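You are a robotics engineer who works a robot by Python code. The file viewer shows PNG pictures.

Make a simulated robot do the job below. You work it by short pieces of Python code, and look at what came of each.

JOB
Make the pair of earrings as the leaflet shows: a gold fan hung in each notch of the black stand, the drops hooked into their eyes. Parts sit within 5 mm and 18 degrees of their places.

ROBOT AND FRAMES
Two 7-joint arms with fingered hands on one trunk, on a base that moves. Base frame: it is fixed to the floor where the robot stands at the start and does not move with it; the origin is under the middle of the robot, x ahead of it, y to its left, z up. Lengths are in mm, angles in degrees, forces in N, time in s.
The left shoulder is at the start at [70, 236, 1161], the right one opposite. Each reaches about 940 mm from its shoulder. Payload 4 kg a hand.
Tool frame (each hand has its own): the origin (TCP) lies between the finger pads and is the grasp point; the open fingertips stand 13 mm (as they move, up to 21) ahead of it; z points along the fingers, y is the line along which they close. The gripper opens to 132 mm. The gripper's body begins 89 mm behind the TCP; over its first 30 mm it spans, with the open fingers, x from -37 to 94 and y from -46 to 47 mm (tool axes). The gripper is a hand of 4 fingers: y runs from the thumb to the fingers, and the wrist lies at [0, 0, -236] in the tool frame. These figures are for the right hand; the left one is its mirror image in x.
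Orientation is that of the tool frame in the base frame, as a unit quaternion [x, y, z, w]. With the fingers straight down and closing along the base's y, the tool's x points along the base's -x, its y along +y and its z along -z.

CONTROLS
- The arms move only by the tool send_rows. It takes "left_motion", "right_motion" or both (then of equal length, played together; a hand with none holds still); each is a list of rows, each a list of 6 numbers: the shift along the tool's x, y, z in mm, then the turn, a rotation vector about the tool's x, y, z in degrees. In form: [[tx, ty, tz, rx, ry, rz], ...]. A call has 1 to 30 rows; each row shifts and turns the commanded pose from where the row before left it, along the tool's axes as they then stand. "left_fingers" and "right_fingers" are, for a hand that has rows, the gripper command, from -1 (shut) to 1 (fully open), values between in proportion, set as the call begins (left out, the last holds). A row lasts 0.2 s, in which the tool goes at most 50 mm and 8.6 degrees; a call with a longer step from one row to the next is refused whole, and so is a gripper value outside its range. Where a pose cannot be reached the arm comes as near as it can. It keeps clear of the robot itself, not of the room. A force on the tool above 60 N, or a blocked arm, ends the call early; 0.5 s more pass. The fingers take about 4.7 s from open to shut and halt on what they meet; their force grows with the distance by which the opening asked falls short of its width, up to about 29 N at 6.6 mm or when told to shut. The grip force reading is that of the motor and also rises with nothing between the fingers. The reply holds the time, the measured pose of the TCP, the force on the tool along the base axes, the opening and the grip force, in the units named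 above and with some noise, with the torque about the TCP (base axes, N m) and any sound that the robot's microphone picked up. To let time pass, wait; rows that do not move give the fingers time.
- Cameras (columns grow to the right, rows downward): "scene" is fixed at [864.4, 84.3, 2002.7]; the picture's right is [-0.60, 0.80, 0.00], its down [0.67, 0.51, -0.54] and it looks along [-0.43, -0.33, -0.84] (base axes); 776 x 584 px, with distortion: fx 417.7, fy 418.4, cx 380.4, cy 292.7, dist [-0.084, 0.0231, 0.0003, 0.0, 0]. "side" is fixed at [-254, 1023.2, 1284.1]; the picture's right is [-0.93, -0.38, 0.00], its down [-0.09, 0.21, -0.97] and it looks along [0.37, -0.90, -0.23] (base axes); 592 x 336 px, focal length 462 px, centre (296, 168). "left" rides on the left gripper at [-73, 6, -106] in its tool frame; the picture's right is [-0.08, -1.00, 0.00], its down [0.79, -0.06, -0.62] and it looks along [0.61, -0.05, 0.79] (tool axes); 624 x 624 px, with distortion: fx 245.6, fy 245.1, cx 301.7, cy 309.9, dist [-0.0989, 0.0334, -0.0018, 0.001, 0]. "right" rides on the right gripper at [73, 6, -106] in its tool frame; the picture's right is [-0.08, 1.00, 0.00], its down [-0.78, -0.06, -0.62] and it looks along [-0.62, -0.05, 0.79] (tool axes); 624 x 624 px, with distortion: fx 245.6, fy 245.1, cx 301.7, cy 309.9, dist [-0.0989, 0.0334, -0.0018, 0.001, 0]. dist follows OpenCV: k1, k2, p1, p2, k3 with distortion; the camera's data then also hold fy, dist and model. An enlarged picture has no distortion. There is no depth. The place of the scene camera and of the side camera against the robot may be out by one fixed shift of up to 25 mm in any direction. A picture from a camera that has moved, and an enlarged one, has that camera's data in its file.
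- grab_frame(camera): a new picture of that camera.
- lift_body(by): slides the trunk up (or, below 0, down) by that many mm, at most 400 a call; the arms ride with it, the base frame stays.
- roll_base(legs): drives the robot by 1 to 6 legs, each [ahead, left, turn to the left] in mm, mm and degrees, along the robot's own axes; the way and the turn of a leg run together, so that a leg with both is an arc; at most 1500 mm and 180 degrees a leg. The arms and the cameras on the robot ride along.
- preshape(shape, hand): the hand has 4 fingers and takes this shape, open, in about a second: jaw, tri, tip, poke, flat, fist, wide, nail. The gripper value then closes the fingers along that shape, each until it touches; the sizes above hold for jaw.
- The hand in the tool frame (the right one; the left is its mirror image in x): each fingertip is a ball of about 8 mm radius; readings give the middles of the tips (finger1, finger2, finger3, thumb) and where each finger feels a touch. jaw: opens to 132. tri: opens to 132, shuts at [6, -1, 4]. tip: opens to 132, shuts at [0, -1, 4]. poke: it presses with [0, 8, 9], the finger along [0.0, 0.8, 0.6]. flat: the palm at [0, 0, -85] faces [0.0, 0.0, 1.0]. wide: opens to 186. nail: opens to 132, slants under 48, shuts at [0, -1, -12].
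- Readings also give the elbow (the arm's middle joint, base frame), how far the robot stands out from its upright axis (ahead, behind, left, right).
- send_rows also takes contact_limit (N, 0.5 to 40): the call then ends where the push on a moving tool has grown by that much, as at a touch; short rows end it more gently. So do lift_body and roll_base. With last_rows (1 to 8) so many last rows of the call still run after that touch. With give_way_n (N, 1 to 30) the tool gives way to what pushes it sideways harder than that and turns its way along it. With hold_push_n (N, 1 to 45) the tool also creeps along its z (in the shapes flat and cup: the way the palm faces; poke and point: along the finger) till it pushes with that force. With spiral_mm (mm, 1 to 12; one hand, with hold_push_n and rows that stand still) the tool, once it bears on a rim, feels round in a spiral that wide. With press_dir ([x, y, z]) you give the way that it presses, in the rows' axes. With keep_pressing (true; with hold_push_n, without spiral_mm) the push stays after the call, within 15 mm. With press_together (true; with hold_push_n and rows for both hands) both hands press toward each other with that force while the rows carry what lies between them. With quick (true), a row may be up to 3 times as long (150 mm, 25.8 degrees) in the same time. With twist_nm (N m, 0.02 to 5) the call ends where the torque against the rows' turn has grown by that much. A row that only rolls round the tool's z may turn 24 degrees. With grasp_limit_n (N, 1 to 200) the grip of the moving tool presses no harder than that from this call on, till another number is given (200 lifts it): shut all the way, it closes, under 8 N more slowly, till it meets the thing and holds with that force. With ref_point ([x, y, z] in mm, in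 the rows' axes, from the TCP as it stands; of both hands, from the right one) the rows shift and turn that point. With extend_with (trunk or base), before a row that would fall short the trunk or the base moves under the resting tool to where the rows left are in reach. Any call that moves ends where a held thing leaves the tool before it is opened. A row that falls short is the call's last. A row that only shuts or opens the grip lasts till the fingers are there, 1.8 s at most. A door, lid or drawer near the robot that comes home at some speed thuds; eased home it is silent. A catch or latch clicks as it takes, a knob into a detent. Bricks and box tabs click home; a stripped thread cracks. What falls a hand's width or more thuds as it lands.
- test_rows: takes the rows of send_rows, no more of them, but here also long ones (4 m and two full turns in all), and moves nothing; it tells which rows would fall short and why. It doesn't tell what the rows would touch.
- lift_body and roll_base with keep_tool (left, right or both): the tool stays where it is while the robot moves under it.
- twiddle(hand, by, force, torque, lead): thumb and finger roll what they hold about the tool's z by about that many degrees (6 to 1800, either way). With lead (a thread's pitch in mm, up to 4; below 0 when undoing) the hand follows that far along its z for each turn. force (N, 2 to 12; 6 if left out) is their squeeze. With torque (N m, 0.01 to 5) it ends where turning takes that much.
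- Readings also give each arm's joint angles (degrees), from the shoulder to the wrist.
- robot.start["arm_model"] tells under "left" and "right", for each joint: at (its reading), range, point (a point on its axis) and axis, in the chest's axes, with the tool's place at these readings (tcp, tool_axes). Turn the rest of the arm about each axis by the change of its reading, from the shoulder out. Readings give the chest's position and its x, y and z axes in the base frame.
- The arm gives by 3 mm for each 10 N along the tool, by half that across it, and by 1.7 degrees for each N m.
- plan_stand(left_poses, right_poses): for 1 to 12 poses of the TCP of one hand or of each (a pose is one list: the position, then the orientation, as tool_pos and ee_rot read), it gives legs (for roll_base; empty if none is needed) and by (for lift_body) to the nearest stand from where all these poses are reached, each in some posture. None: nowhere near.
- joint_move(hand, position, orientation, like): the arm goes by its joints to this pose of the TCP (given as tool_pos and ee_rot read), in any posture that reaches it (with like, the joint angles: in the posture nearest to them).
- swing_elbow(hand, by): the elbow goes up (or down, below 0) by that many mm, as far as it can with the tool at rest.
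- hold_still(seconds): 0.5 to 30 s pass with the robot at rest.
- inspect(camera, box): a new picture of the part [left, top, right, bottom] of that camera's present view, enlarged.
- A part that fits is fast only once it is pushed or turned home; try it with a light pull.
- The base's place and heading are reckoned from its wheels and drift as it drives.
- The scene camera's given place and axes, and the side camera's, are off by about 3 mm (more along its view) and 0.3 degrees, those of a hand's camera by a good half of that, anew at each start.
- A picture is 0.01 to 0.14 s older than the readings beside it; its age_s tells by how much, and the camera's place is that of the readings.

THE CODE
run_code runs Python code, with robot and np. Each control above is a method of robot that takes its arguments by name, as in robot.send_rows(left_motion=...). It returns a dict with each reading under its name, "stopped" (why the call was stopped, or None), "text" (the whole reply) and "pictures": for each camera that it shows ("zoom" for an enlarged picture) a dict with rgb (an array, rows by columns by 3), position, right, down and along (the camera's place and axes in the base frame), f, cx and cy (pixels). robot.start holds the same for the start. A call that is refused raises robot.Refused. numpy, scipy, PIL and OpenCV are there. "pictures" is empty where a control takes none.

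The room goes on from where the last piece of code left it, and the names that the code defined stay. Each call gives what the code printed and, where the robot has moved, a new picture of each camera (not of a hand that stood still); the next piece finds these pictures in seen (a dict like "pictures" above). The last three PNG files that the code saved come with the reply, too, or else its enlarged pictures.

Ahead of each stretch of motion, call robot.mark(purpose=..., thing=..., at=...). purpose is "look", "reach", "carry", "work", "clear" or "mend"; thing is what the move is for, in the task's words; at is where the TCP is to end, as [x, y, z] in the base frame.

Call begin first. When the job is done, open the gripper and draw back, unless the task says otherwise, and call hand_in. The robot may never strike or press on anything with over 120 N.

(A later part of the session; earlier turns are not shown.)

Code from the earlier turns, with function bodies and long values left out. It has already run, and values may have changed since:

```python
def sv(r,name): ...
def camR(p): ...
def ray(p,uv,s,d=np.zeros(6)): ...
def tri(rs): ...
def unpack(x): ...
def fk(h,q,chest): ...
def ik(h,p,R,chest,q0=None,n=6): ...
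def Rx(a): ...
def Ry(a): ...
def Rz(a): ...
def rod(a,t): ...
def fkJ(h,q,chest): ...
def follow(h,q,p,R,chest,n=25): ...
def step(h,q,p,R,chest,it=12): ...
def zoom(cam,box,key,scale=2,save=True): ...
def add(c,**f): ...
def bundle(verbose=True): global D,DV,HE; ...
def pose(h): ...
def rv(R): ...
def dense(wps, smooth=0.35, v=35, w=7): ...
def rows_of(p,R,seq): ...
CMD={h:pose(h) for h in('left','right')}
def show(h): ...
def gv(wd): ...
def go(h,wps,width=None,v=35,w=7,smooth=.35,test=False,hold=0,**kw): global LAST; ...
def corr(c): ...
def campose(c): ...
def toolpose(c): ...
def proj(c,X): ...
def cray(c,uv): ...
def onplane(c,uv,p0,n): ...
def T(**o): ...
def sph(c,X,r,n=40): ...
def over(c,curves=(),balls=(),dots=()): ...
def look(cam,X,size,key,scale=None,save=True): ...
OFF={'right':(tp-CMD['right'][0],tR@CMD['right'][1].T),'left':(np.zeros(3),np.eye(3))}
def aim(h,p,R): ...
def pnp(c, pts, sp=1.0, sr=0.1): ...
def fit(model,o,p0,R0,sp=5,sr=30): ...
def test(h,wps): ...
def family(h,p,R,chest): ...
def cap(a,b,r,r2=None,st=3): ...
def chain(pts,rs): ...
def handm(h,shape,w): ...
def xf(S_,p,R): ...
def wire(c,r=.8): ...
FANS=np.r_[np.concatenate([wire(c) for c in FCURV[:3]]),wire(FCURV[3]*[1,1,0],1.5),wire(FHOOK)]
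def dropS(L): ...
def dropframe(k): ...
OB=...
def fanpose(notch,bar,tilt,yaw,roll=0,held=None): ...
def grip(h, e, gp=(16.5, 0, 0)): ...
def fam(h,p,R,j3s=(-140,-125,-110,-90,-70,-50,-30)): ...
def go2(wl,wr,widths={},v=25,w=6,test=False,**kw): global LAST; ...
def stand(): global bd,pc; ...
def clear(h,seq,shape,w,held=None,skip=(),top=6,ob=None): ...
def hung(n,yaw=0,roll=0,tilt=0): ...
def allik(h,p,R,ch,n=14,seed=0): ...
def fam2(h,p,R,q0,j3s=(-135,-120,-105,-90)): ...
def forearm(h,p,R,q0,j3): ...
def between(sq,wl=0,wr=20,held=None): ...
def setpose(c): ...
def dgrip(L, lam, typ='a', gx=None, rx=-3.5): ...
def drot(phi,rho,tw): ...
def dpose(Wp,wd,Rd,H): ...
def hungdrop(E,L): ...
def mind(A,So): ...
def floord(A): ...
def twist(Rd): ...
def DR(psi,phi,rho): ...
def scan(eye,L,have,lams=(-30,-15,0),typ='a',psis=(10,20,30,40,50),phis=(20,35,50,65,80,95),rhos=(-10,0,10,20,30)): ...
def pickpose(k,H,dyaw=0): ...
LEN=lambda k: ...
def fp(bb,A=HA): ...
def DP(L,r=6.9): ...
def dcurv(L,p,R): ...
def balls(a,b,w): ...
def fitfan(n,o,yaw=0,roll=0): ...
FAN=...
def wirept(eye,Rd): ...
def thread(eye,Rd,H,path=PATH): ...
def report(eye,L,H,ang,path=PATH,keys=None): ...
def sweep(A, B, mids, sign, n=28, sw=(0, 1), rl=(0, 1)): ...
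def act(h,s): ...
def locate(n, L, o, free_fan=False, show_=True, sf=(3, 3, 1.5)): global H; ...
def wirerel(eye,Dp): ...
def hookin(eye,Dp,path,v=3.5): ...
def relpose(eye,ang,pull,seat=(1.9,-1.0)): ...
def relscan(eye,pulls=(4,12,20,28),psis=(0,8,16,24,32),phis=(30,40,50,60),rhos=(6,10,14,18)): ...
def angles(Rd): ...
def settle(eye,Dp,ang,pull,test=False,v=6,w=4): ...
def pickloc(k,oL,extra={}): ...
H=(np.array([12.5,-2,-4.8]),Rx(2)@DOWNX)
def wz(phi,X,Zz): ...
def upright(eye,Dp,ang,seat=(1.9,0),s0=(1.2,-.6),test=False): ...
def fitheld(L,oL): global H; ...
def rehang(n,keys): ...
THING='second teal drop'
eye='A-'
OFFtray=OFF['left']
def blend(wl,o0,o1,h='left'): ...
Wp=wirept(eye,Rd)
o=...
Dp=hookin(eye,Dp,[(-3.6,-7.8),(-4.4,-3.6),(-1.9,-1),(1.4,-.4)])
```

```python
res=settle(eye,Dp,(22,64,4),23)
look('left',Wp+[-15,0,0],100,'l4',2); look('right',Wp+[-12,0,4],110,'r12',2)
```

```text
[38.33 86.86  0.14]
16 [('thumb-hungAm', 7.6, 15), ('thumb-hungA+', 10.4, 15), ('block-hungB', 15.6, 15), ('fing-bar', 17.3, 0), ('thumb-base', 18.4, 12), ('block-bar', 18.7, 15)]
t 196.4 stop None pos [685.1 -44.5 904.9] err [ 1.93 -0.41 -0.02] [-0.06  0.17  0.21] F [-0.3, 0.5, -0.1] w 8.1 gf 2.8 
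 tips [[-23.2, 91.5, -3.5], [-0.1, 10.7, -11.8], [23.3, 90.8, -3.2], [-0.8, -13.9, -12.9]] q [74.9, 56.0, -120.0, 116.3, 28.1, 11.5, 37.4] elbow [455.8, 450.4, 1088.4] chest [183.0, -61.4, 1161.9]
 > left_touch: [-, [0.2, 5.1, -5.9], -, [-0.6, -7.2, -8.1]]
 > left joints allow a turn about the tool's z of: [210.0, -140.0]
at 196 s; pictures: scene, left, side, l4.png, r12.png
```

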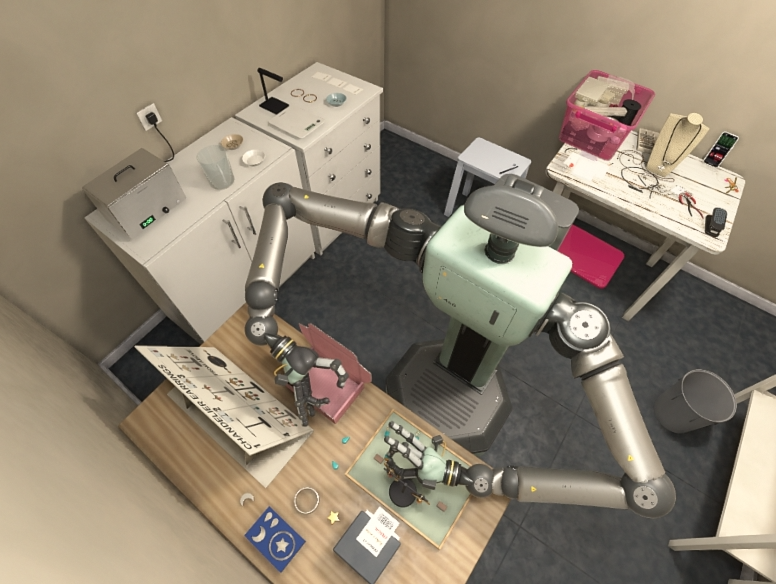

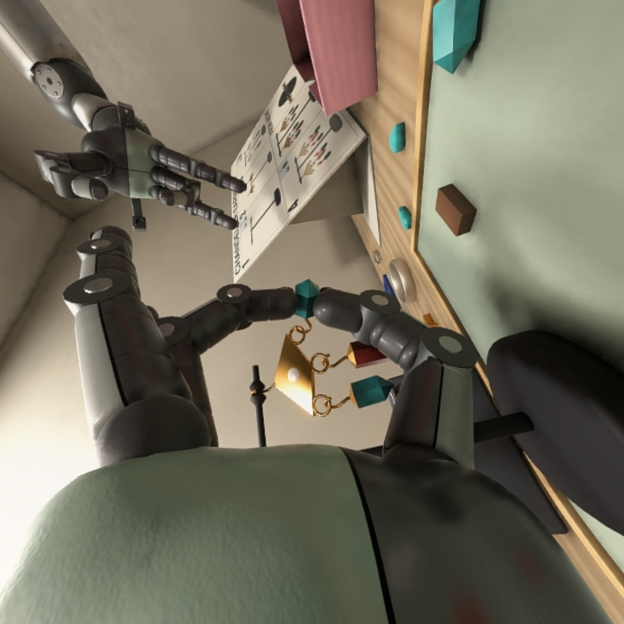

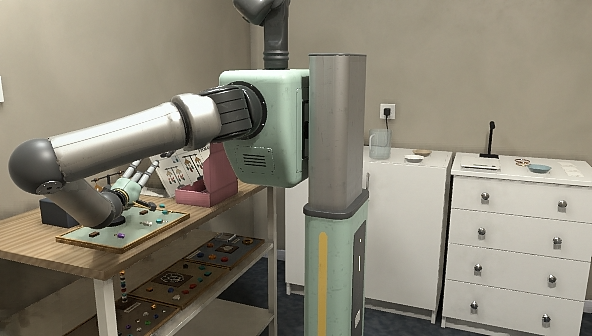

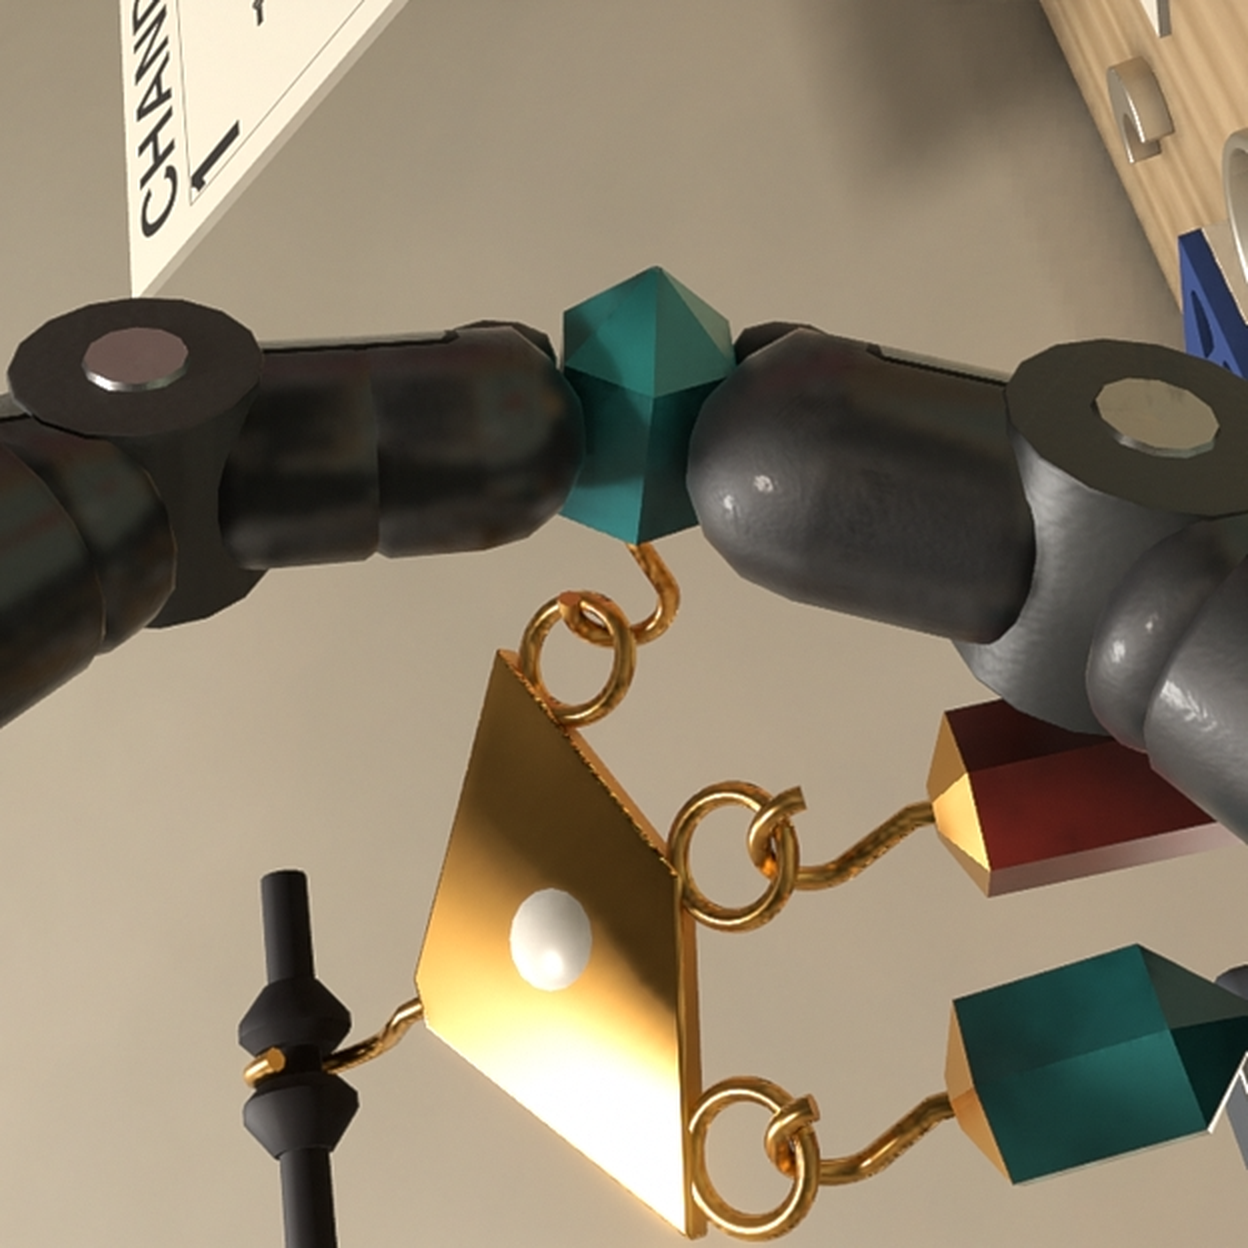

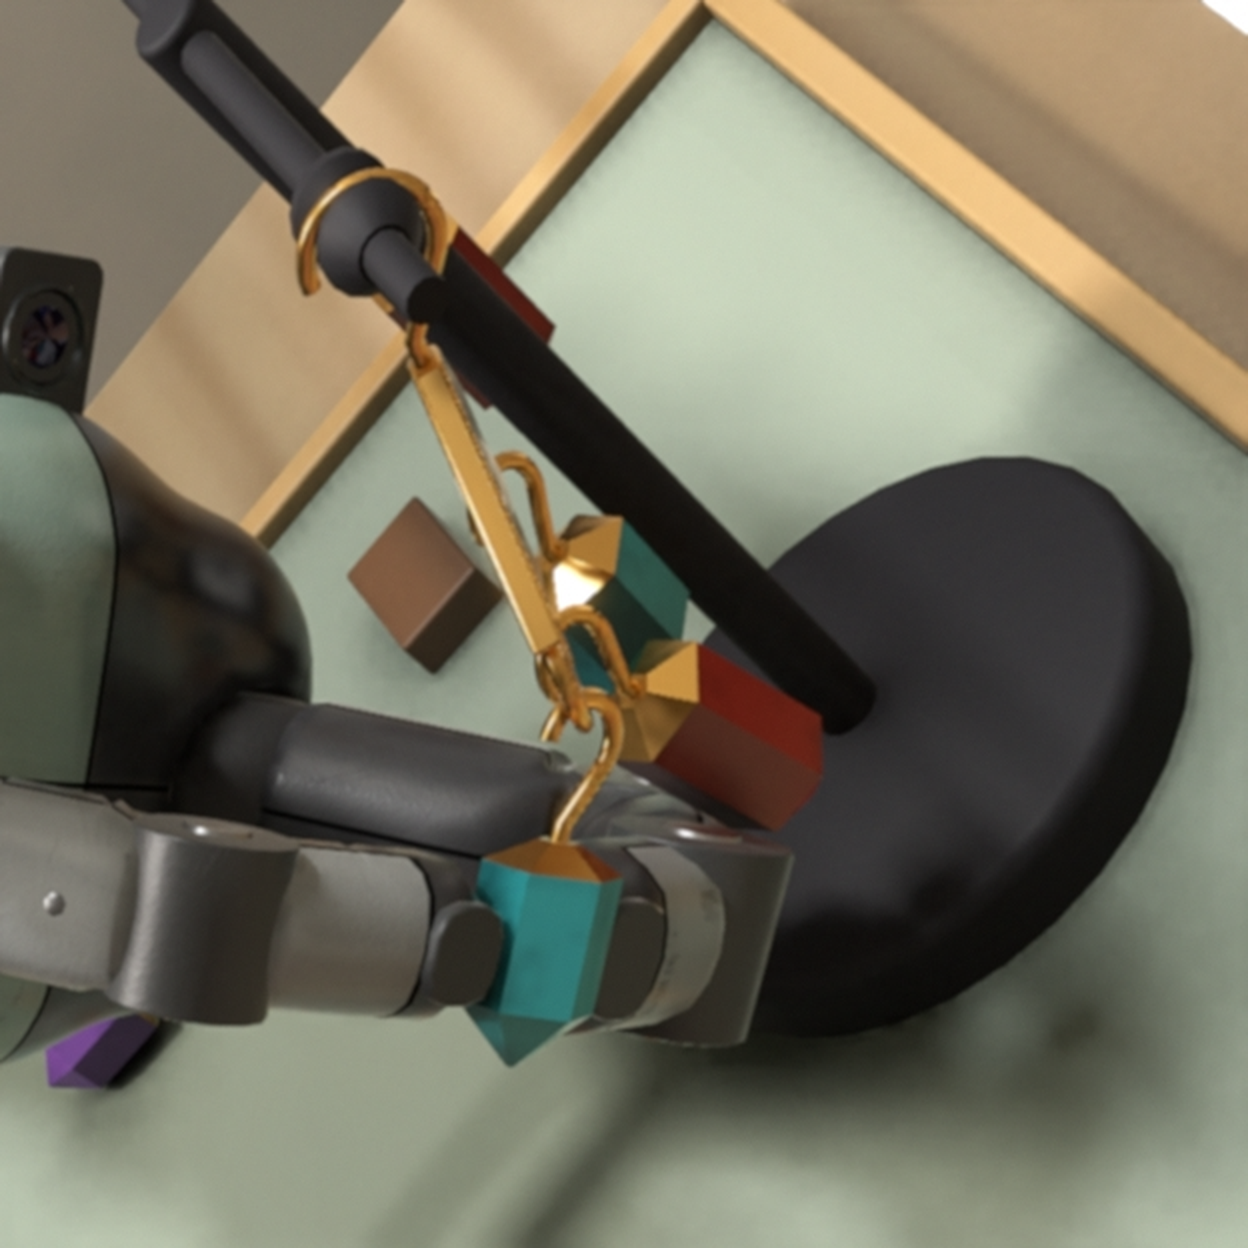

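```python
c0=CMD['left']
tgt=c0[0]+np.array([-14,-3,-2.])
robot.mark(purpose='clear',thing=THING,at=[float(x) for x in tgt])
r=go('left',[c0],width=20,hold=2)
r=go('left',[(tgt,c0[1])],v=4)
look('left',Wp+[0,12,-8],110,'l4',2); look('right',Wp+[-5,0,0],110,'r12',2); look('scene',[715,37,900],130,'s6',2)
```

```text
t 198.5 stop None pos [685.1 -44.5 904.8] err [ 1.93 -0.41 -0.12] [0.09 0.2  0.25] F [-0.1, 0.3, -0.4] w 20.1 gf 0.1 
 tips [[-22.4, 100.7, -11.2], [0.0, 17.7, -11.3], [22.3, 102.4, -12.9], [-0.4, -20.0, -12.7]] q [74.9, 56.0, -120.0, 116.3, 28.0, 11.5, 37.5] elbow [455.8, 450.4, 1088.4] chest [183.0, -61.3, 1161.9]
 > left_mean force: [0.02, 0.16, 0.04]
 > right_mean force: [0.0, 0.03, -0.06]
 > left joints allow a turn about the tool's z of: [210.0, -140.0]
t 199.8 stop None pos [670.6 -47.9 901.8] err [ 1.43 -0.81 -1.12] [0.09 0.2  0.25] F [0.2, -0.3, 0.2] w 19.7 gf 0.1 
 tips [[-22.4, 100.7, -11.2], [0.3, 17.4, -10.3], [22.3, 102.4, -12.9], [-0.4, -20.0, -12.7]] q [75.1, 56.1, -122.1, 118.3, 29.5, 10.2, 35.8] elbow [451.3, 449.8, 1091.8] chest [183.0, -61.4, 1162.3]
 > left joints allow a turn about the tool's z of: [210.0, -140.0]
at 201 s; pictures: scene, left, side, l4.png, r12.png, s6.png
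```

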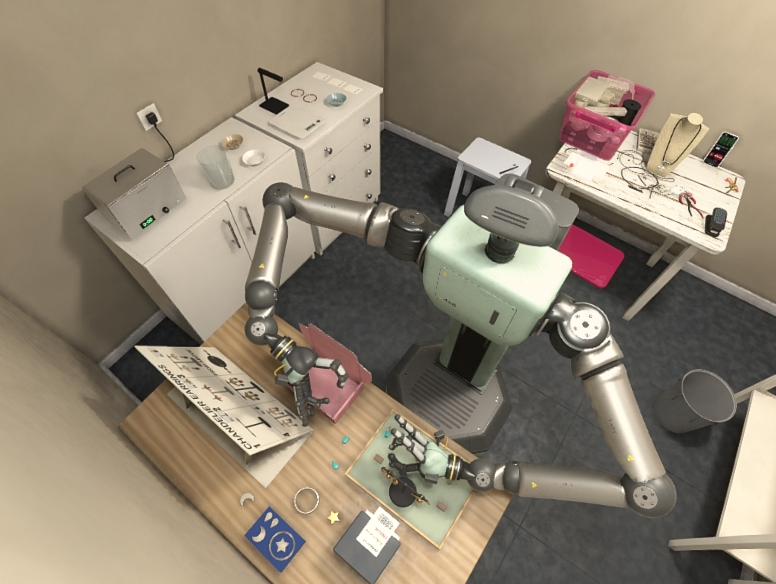

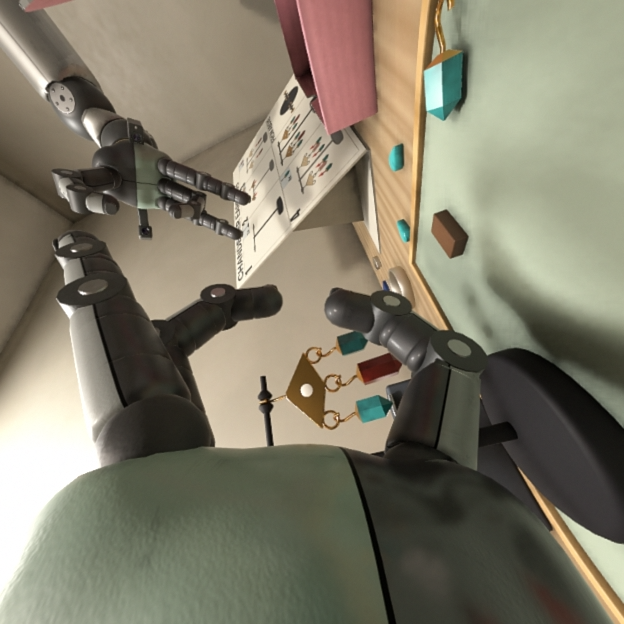

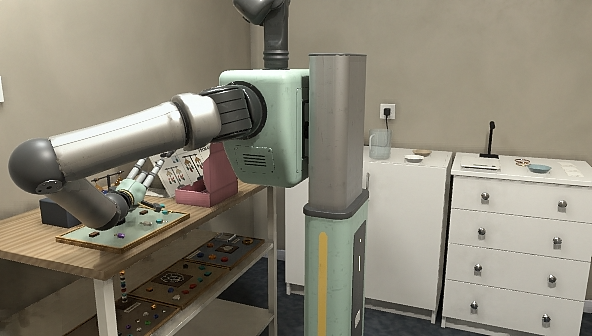

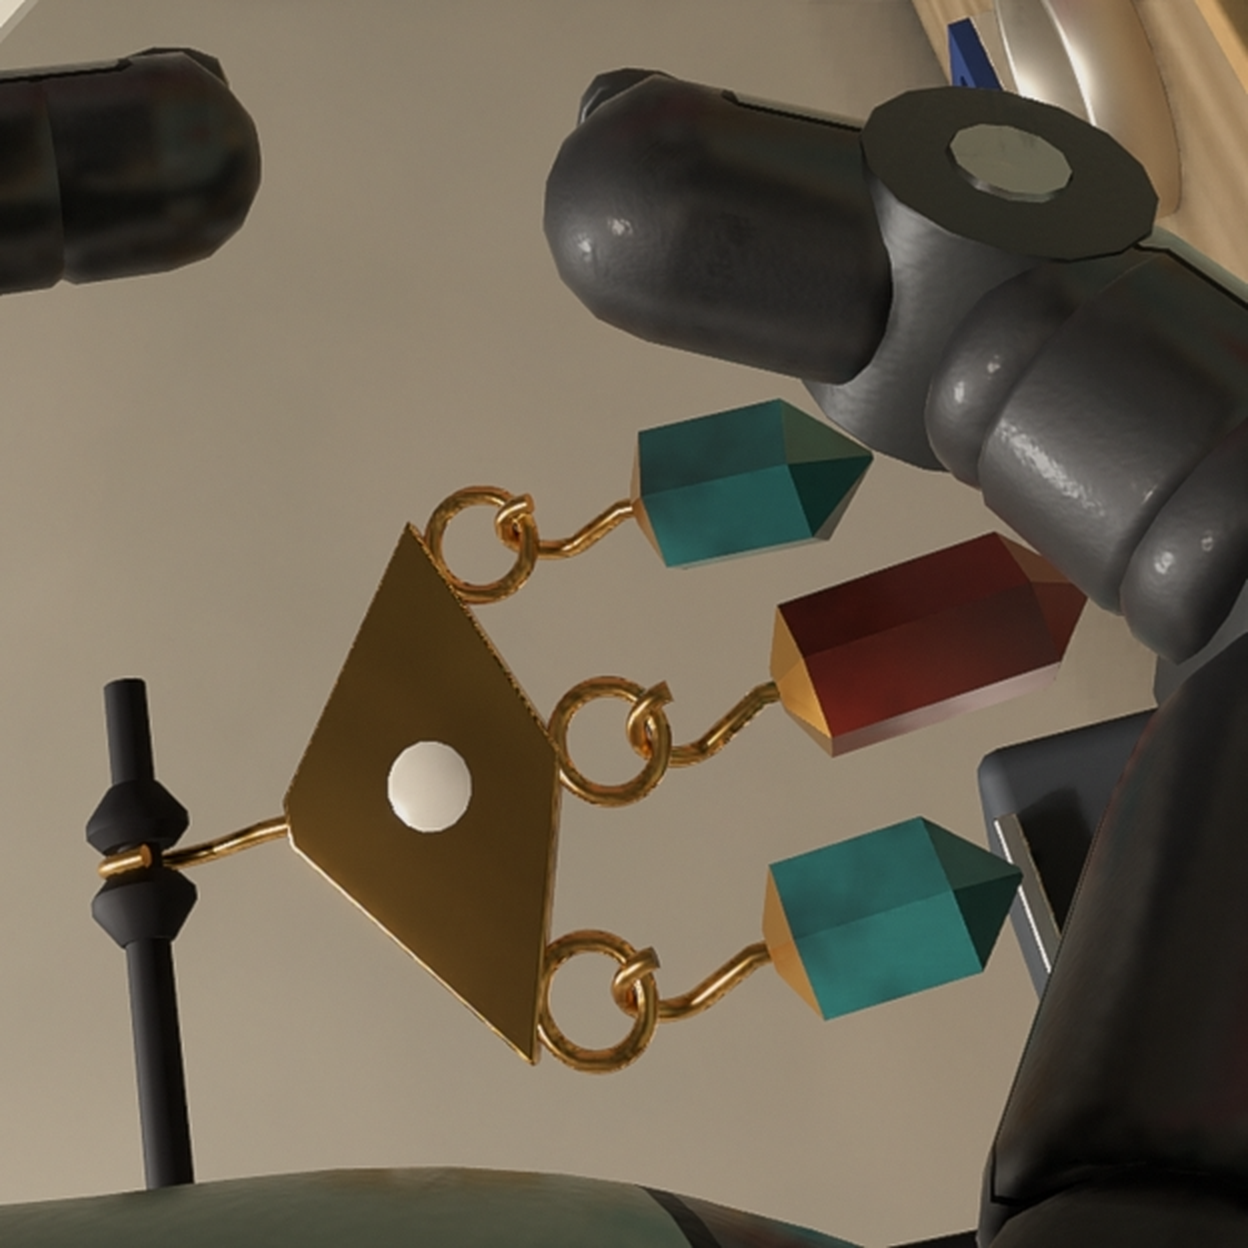

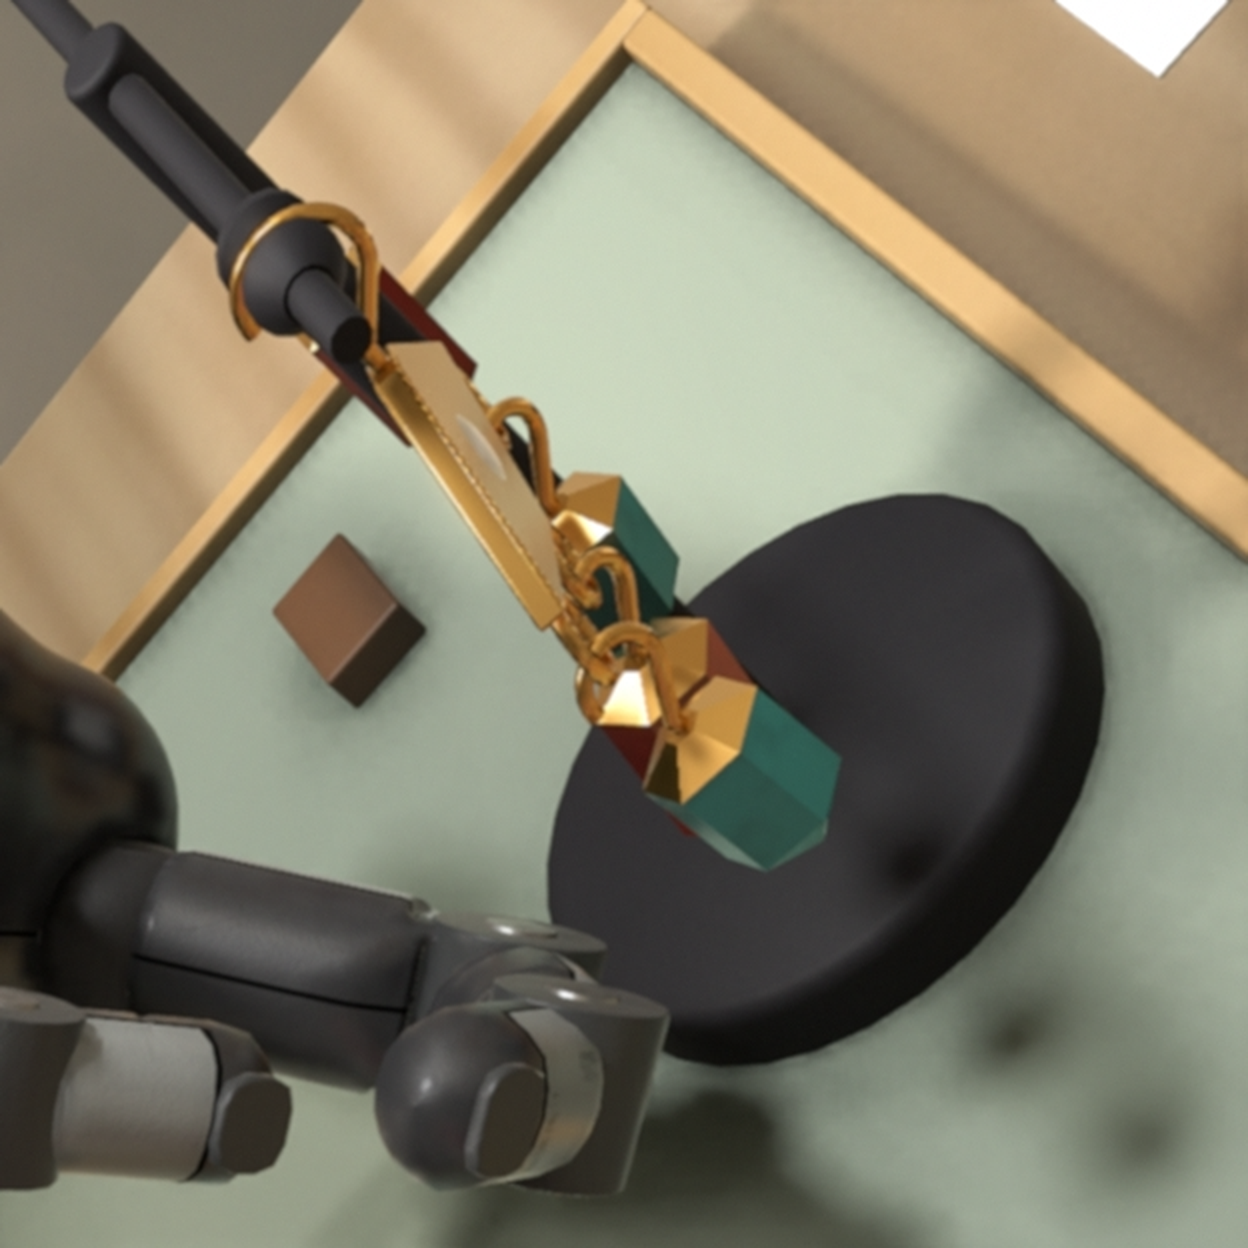

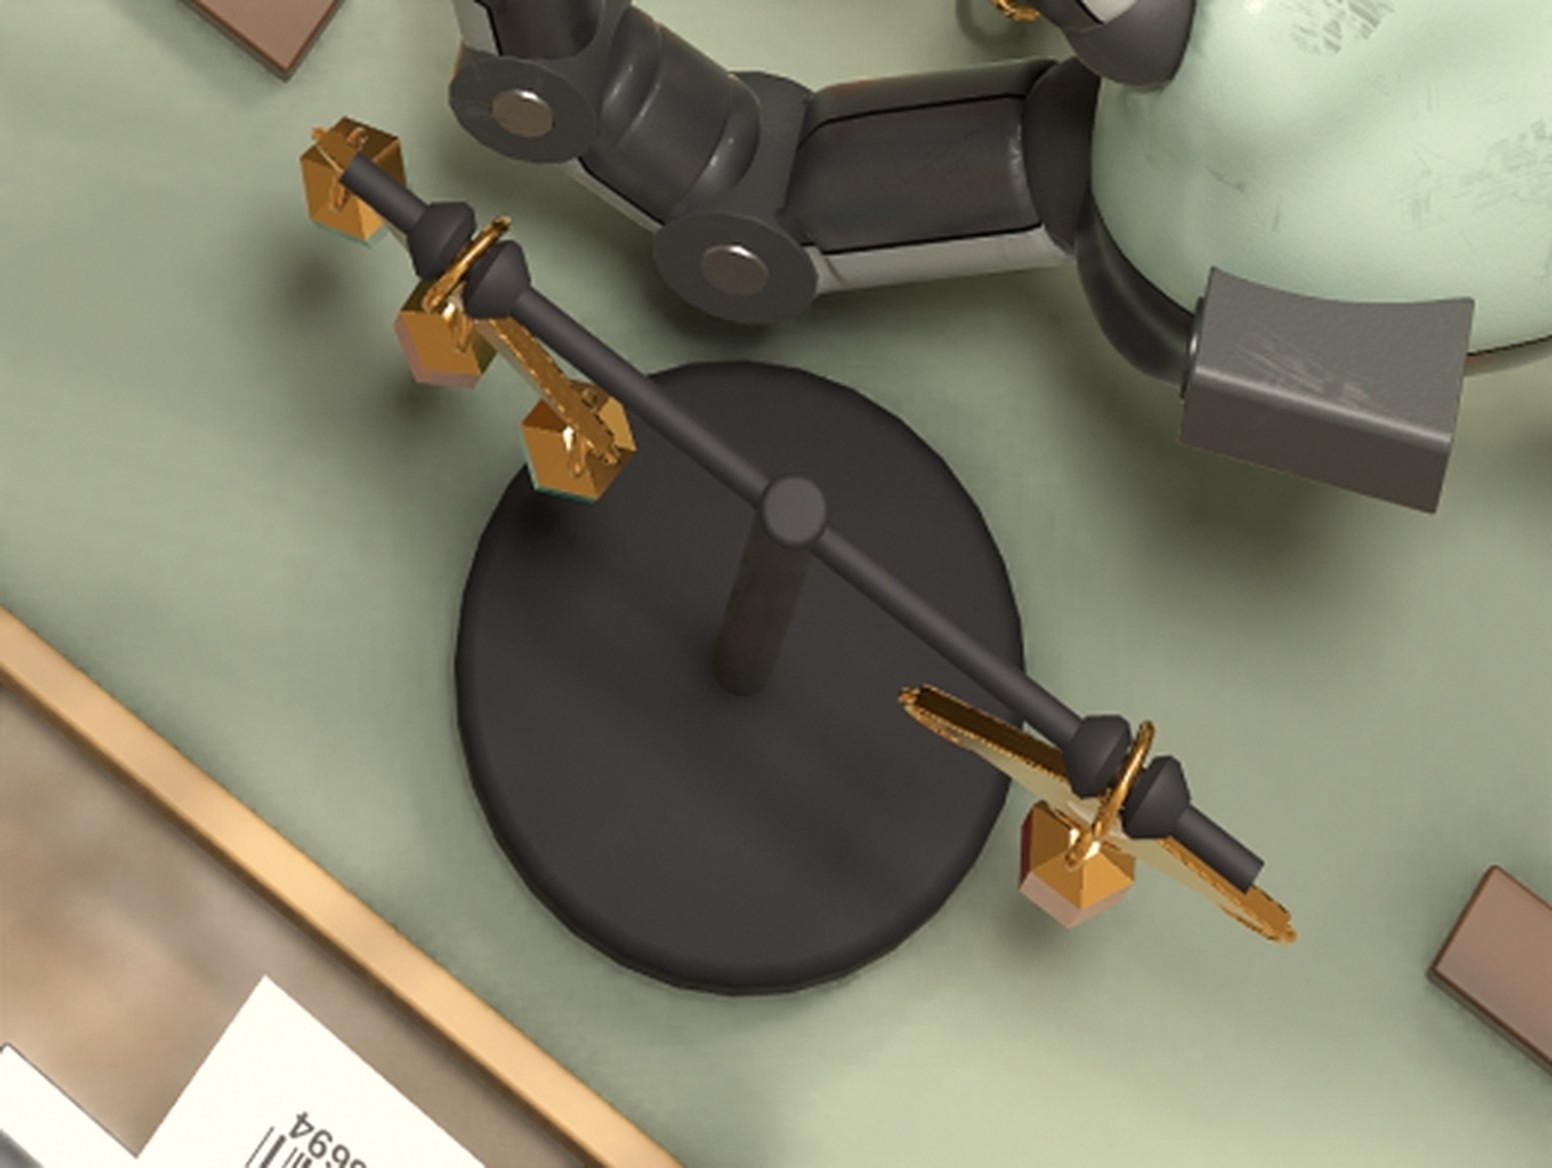

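```python
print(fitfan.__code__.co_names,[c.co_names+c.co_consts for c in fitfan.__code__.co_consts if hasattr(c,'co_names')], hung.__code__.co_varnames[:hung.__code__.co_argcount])
o={'l4':dict(r0=(482,544),r1=(610,741),r2=(597,1001),dot=(429,786),c0=(408,522),c2=(531,1063),end=(146,857)),
   's6':dict(e0=(316,131),e2=(617,461))}
try:
    print(fitfan('A',o,yaw=-9))
except Exception as e: print('ERR',repr(e))
print(FAN['A'])
```

```text
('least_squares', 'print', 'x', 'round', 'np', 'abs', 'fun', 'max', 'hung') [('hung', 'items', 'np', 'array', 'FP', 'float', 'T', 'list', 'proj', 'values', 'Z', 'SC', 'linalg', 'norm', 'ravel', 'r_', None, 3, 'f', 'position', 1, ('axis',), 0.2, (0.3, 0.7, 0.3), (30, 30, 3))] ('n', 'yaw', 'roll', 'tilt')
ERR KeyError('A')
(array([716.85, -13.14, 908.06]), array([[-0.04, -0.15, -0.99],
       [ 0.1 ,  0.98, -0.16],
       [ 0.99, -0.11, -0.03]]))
at 201 s; pictures: none, as the robot has not moved
```

```python
F=fitfan('nA',o,yaw=-9); print(F)
FAN['A']=F; OB['hungA']=xf(FANS,*F) if xf.__code__.co_argcount==3 else xf(FANS,F)
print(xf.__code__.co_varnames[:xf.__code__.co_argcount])
rehang('A','m+-'); print([k for k in OB])
H1=dgrip(22,0,gx=-10,rx=-5.5)
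for k in ['T2','T1']:
  for dy in (0,10,-10):
    pp=pickpose(k,H1,dy); pp=(pp[0]+[0,0,1.5],pp[1]); print(k,dy,pp[0].round(1),pp[1][:,0].round(2),end=' '); clear('left',[pp],'nail',17,skip=(k,))
```

```text
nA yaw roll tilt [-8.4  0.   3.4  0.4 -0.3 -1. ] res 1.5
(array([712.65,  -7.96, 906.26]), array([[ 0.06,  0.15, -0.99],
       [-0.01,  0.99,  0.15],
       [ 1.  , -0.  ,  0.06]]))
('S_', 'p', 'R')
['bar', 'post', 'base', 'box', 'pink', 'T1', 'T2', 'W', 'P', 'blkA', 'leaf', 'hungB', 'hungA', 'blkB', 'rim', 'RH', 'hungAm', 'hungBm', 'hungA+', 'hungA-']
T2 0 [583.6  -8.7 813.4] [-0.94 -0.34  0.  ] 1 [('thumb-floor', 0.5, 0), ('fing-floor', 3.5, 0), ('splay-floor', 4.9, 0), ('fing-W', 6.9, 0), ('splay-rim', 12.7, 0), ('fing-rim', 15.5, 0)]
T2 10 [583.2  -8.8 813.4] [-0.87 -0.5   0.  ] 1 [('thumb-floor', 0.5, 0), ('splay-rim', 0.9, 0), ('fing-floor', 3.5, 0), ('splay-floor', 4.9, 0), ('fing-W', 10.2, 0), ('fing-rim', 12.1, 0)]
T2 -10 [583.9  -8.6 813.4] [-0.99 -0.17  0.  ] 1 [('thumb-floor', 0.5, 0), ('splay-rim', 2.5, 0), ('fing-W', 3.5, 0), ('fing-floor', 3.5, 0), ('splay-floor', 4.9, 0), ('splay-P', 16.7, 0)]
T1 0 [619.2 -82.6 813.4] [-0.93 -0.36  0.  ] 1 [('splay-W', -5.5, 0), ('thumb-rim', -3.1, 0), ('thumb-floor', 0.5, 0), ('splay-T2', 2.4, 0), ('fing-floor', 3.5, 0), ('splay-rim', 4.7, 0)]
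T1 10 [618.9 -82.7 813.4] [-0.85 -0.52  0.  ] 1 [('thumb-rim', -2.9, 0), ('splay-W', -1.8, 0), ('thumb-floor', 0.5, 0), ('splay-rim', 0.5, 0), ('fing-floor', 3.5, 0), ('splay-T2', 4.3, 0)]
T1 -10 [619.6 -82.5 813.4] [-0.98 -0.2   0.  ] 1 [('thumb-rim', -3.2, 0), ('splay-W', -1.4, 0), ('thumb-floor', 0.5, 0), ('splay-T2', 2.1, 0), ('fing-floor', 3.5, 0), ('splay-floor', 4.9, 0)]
at 201 s; pictures: none, as the robot has not moved
```

```python
for ang in [(25,90,0),(30,90,0),(35,90,0),(30,85,0),(35,85,0),(40,85,0),(20,95,0),(25,95,0),(30,90,5),(15,95,0)]:
    report('B-',22,H,ang)
pp=pickpose('T2',H1,0); pp=(pp[0]+[0,0,1.5],pp[1]); hv=(pp[0]+[0,0,21],pp[1]); gw=pp[0]+pp[1]@np.array([0,-1,-11.])
A0=act('left',CMD['left']); print(A0[0])
for sign in (1,):
    wl=sweep(A0,hv,[(0.2,A0[0]+[-32,4,12]),(0.7,hv[0]+[12,-8,70])],sign,rl=(0.05,0.95),sw=(0.0,0.9))
    clear('left',wl,'nail',20)
    _=go('left',[aim('left',*w) for w in wl],v=24,w=8.4,test=True)
```

```text
(25, 90, 0) twist [25. 90.] own 1.5 [('thumb-hungBm', 4.5), ('splay-bar', 5.4), ('fing-hungB', 7.3), ('web-hungBm', 10.1)]
(30, 90, 0) twist [30. 90.] own 1.4 [('thumb-hungBm', 6.1), ('fing-hungB', 7.3), ('splay-bar', 7.8), ('fing-bar', 11.5)]
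(35, 90, 0) twist [35. 90.] own 1.3 [('fing-hungB', 7.2), ('thumb-hungBm', 7.7), ('splay-bar', 10.3), ('thumb-post', 12.2)]
(30, 85, 0) twist [30. 85.] own 1.4 [('thumb-hungBm', 2.6), ('fing-hungB', 8.2), ('web-hungBm', 8.4), ('splay-bar', 10.8)]
(35, 85, 0) twist [35. 85.] own 1.3 [('thumb-hungBm', 4.2), ('fing-hungB', 8.1), ('web-hungBm', 10.2), ('thumb-post', 12.2)]
(40, 85, 0) twist [40. 85.] own 1.1 [('thumb-hungBm', 5.7), ('fing-hungB', 7.9), ('thumb-post', 10.7), ('fing-post', 10.9)]
(20, 95, 0) twist [20. 95.] own 1.6 [('splay-bar', 2.4), ('fing-hungB', 2.4), ('fing-bar', 5.9), ('thumb-hungBm', 6.3)]
(25, 95, 0) twist [25. 95.] own 1.5 [('splay-bar', 3.5), ('fing-hungB', 4.1), ('fing-bar', 7.3), ('thumb-hungBm', 8.0)]
(30, 90, 5) twist [35. 90.] own 1.4 [('thumb-hungBm', 6.0), ('fing-hungB', 7.0), ('splay-bar', 7.5), ('fing-bar', 9.8)]
(15, 95, 0) twist [15. 95.] own 1.7 [('fing-hungB', 0.9), ('splay-bar', 1.7), ('fing-bar', 3.6), ('thumb-hungBm', 4.5)]
[670.67 -47.3  904.3 ]
swing 93 roll 156
28 [('thumb-T2', 14.7, 27), ('fing-T2', 17.9, 27), ('fing-W', 19.2, 27), ('thumb-floor', 21.4, 27), ('thumb-hungA-', 21.9, 0), ('thumb-hungAm', 23.8, 0)]
24 every row is in reach
left fingertips at the last pose, as now bent (base frame): [[571.0, 91.0, 853.0], [578.0, 6.0, 845.0], [528.0, 77.0, 854.0], [591.0, -30.0, 844.0]]
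at 203 s; pictures: scene, side
```

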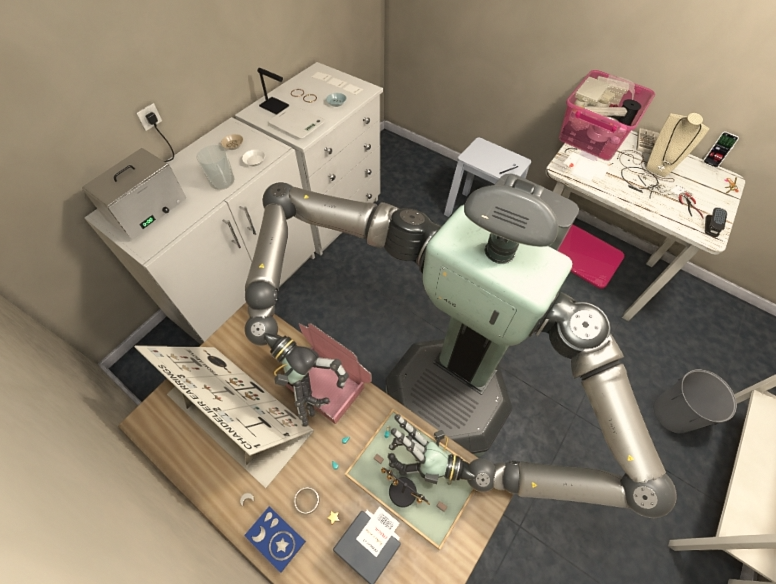

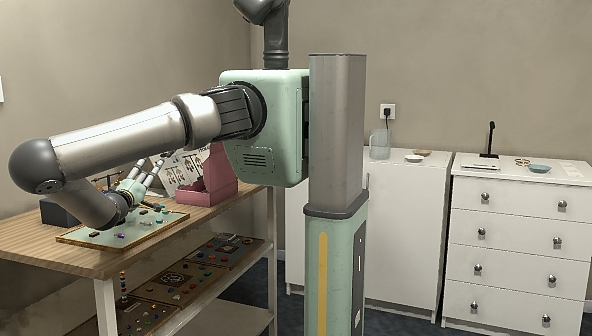

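```python
THING='third teal drop'
robot.mark(purpose='reach',thing=THING,at=[float(x) for x in pp[0]])
OFFstand=OFF['left']
r=go('left',blend(wl,OFFstand,OFFtray),v=24,w=8.4)
look('left',gw+np.array([0,0,6]),90,'l4',2); look('scene',[715,37,900],130,'s6',2)
```

```text
t 208.5 stop None pos [587.2  -8.6 832. ] err [ 1.89 -0.66 -0.27] [ 0.21 -0.11  0.52] F [-0.3, 0.1, -0.1] w 19.7 gf 0.1 
 tips [[-22.4, 100.7, -11.2], [0.3, 17.4, -10.3], [22.3, 102.4, -12.9], [-0.4, -20.0, -12.7]] q [120.3, 6.2, -127.1, 117.7, -52.4, 15.4, -55.0] elbow [558.1, 188.2, 1322.6] chest [184.7, -61.6, 1163.1]
 > left joints allow a turn about the tool's z of: [120.0, -230.0]
at 209 s; pictures: scene, left, side, l4.png, s6.png
```

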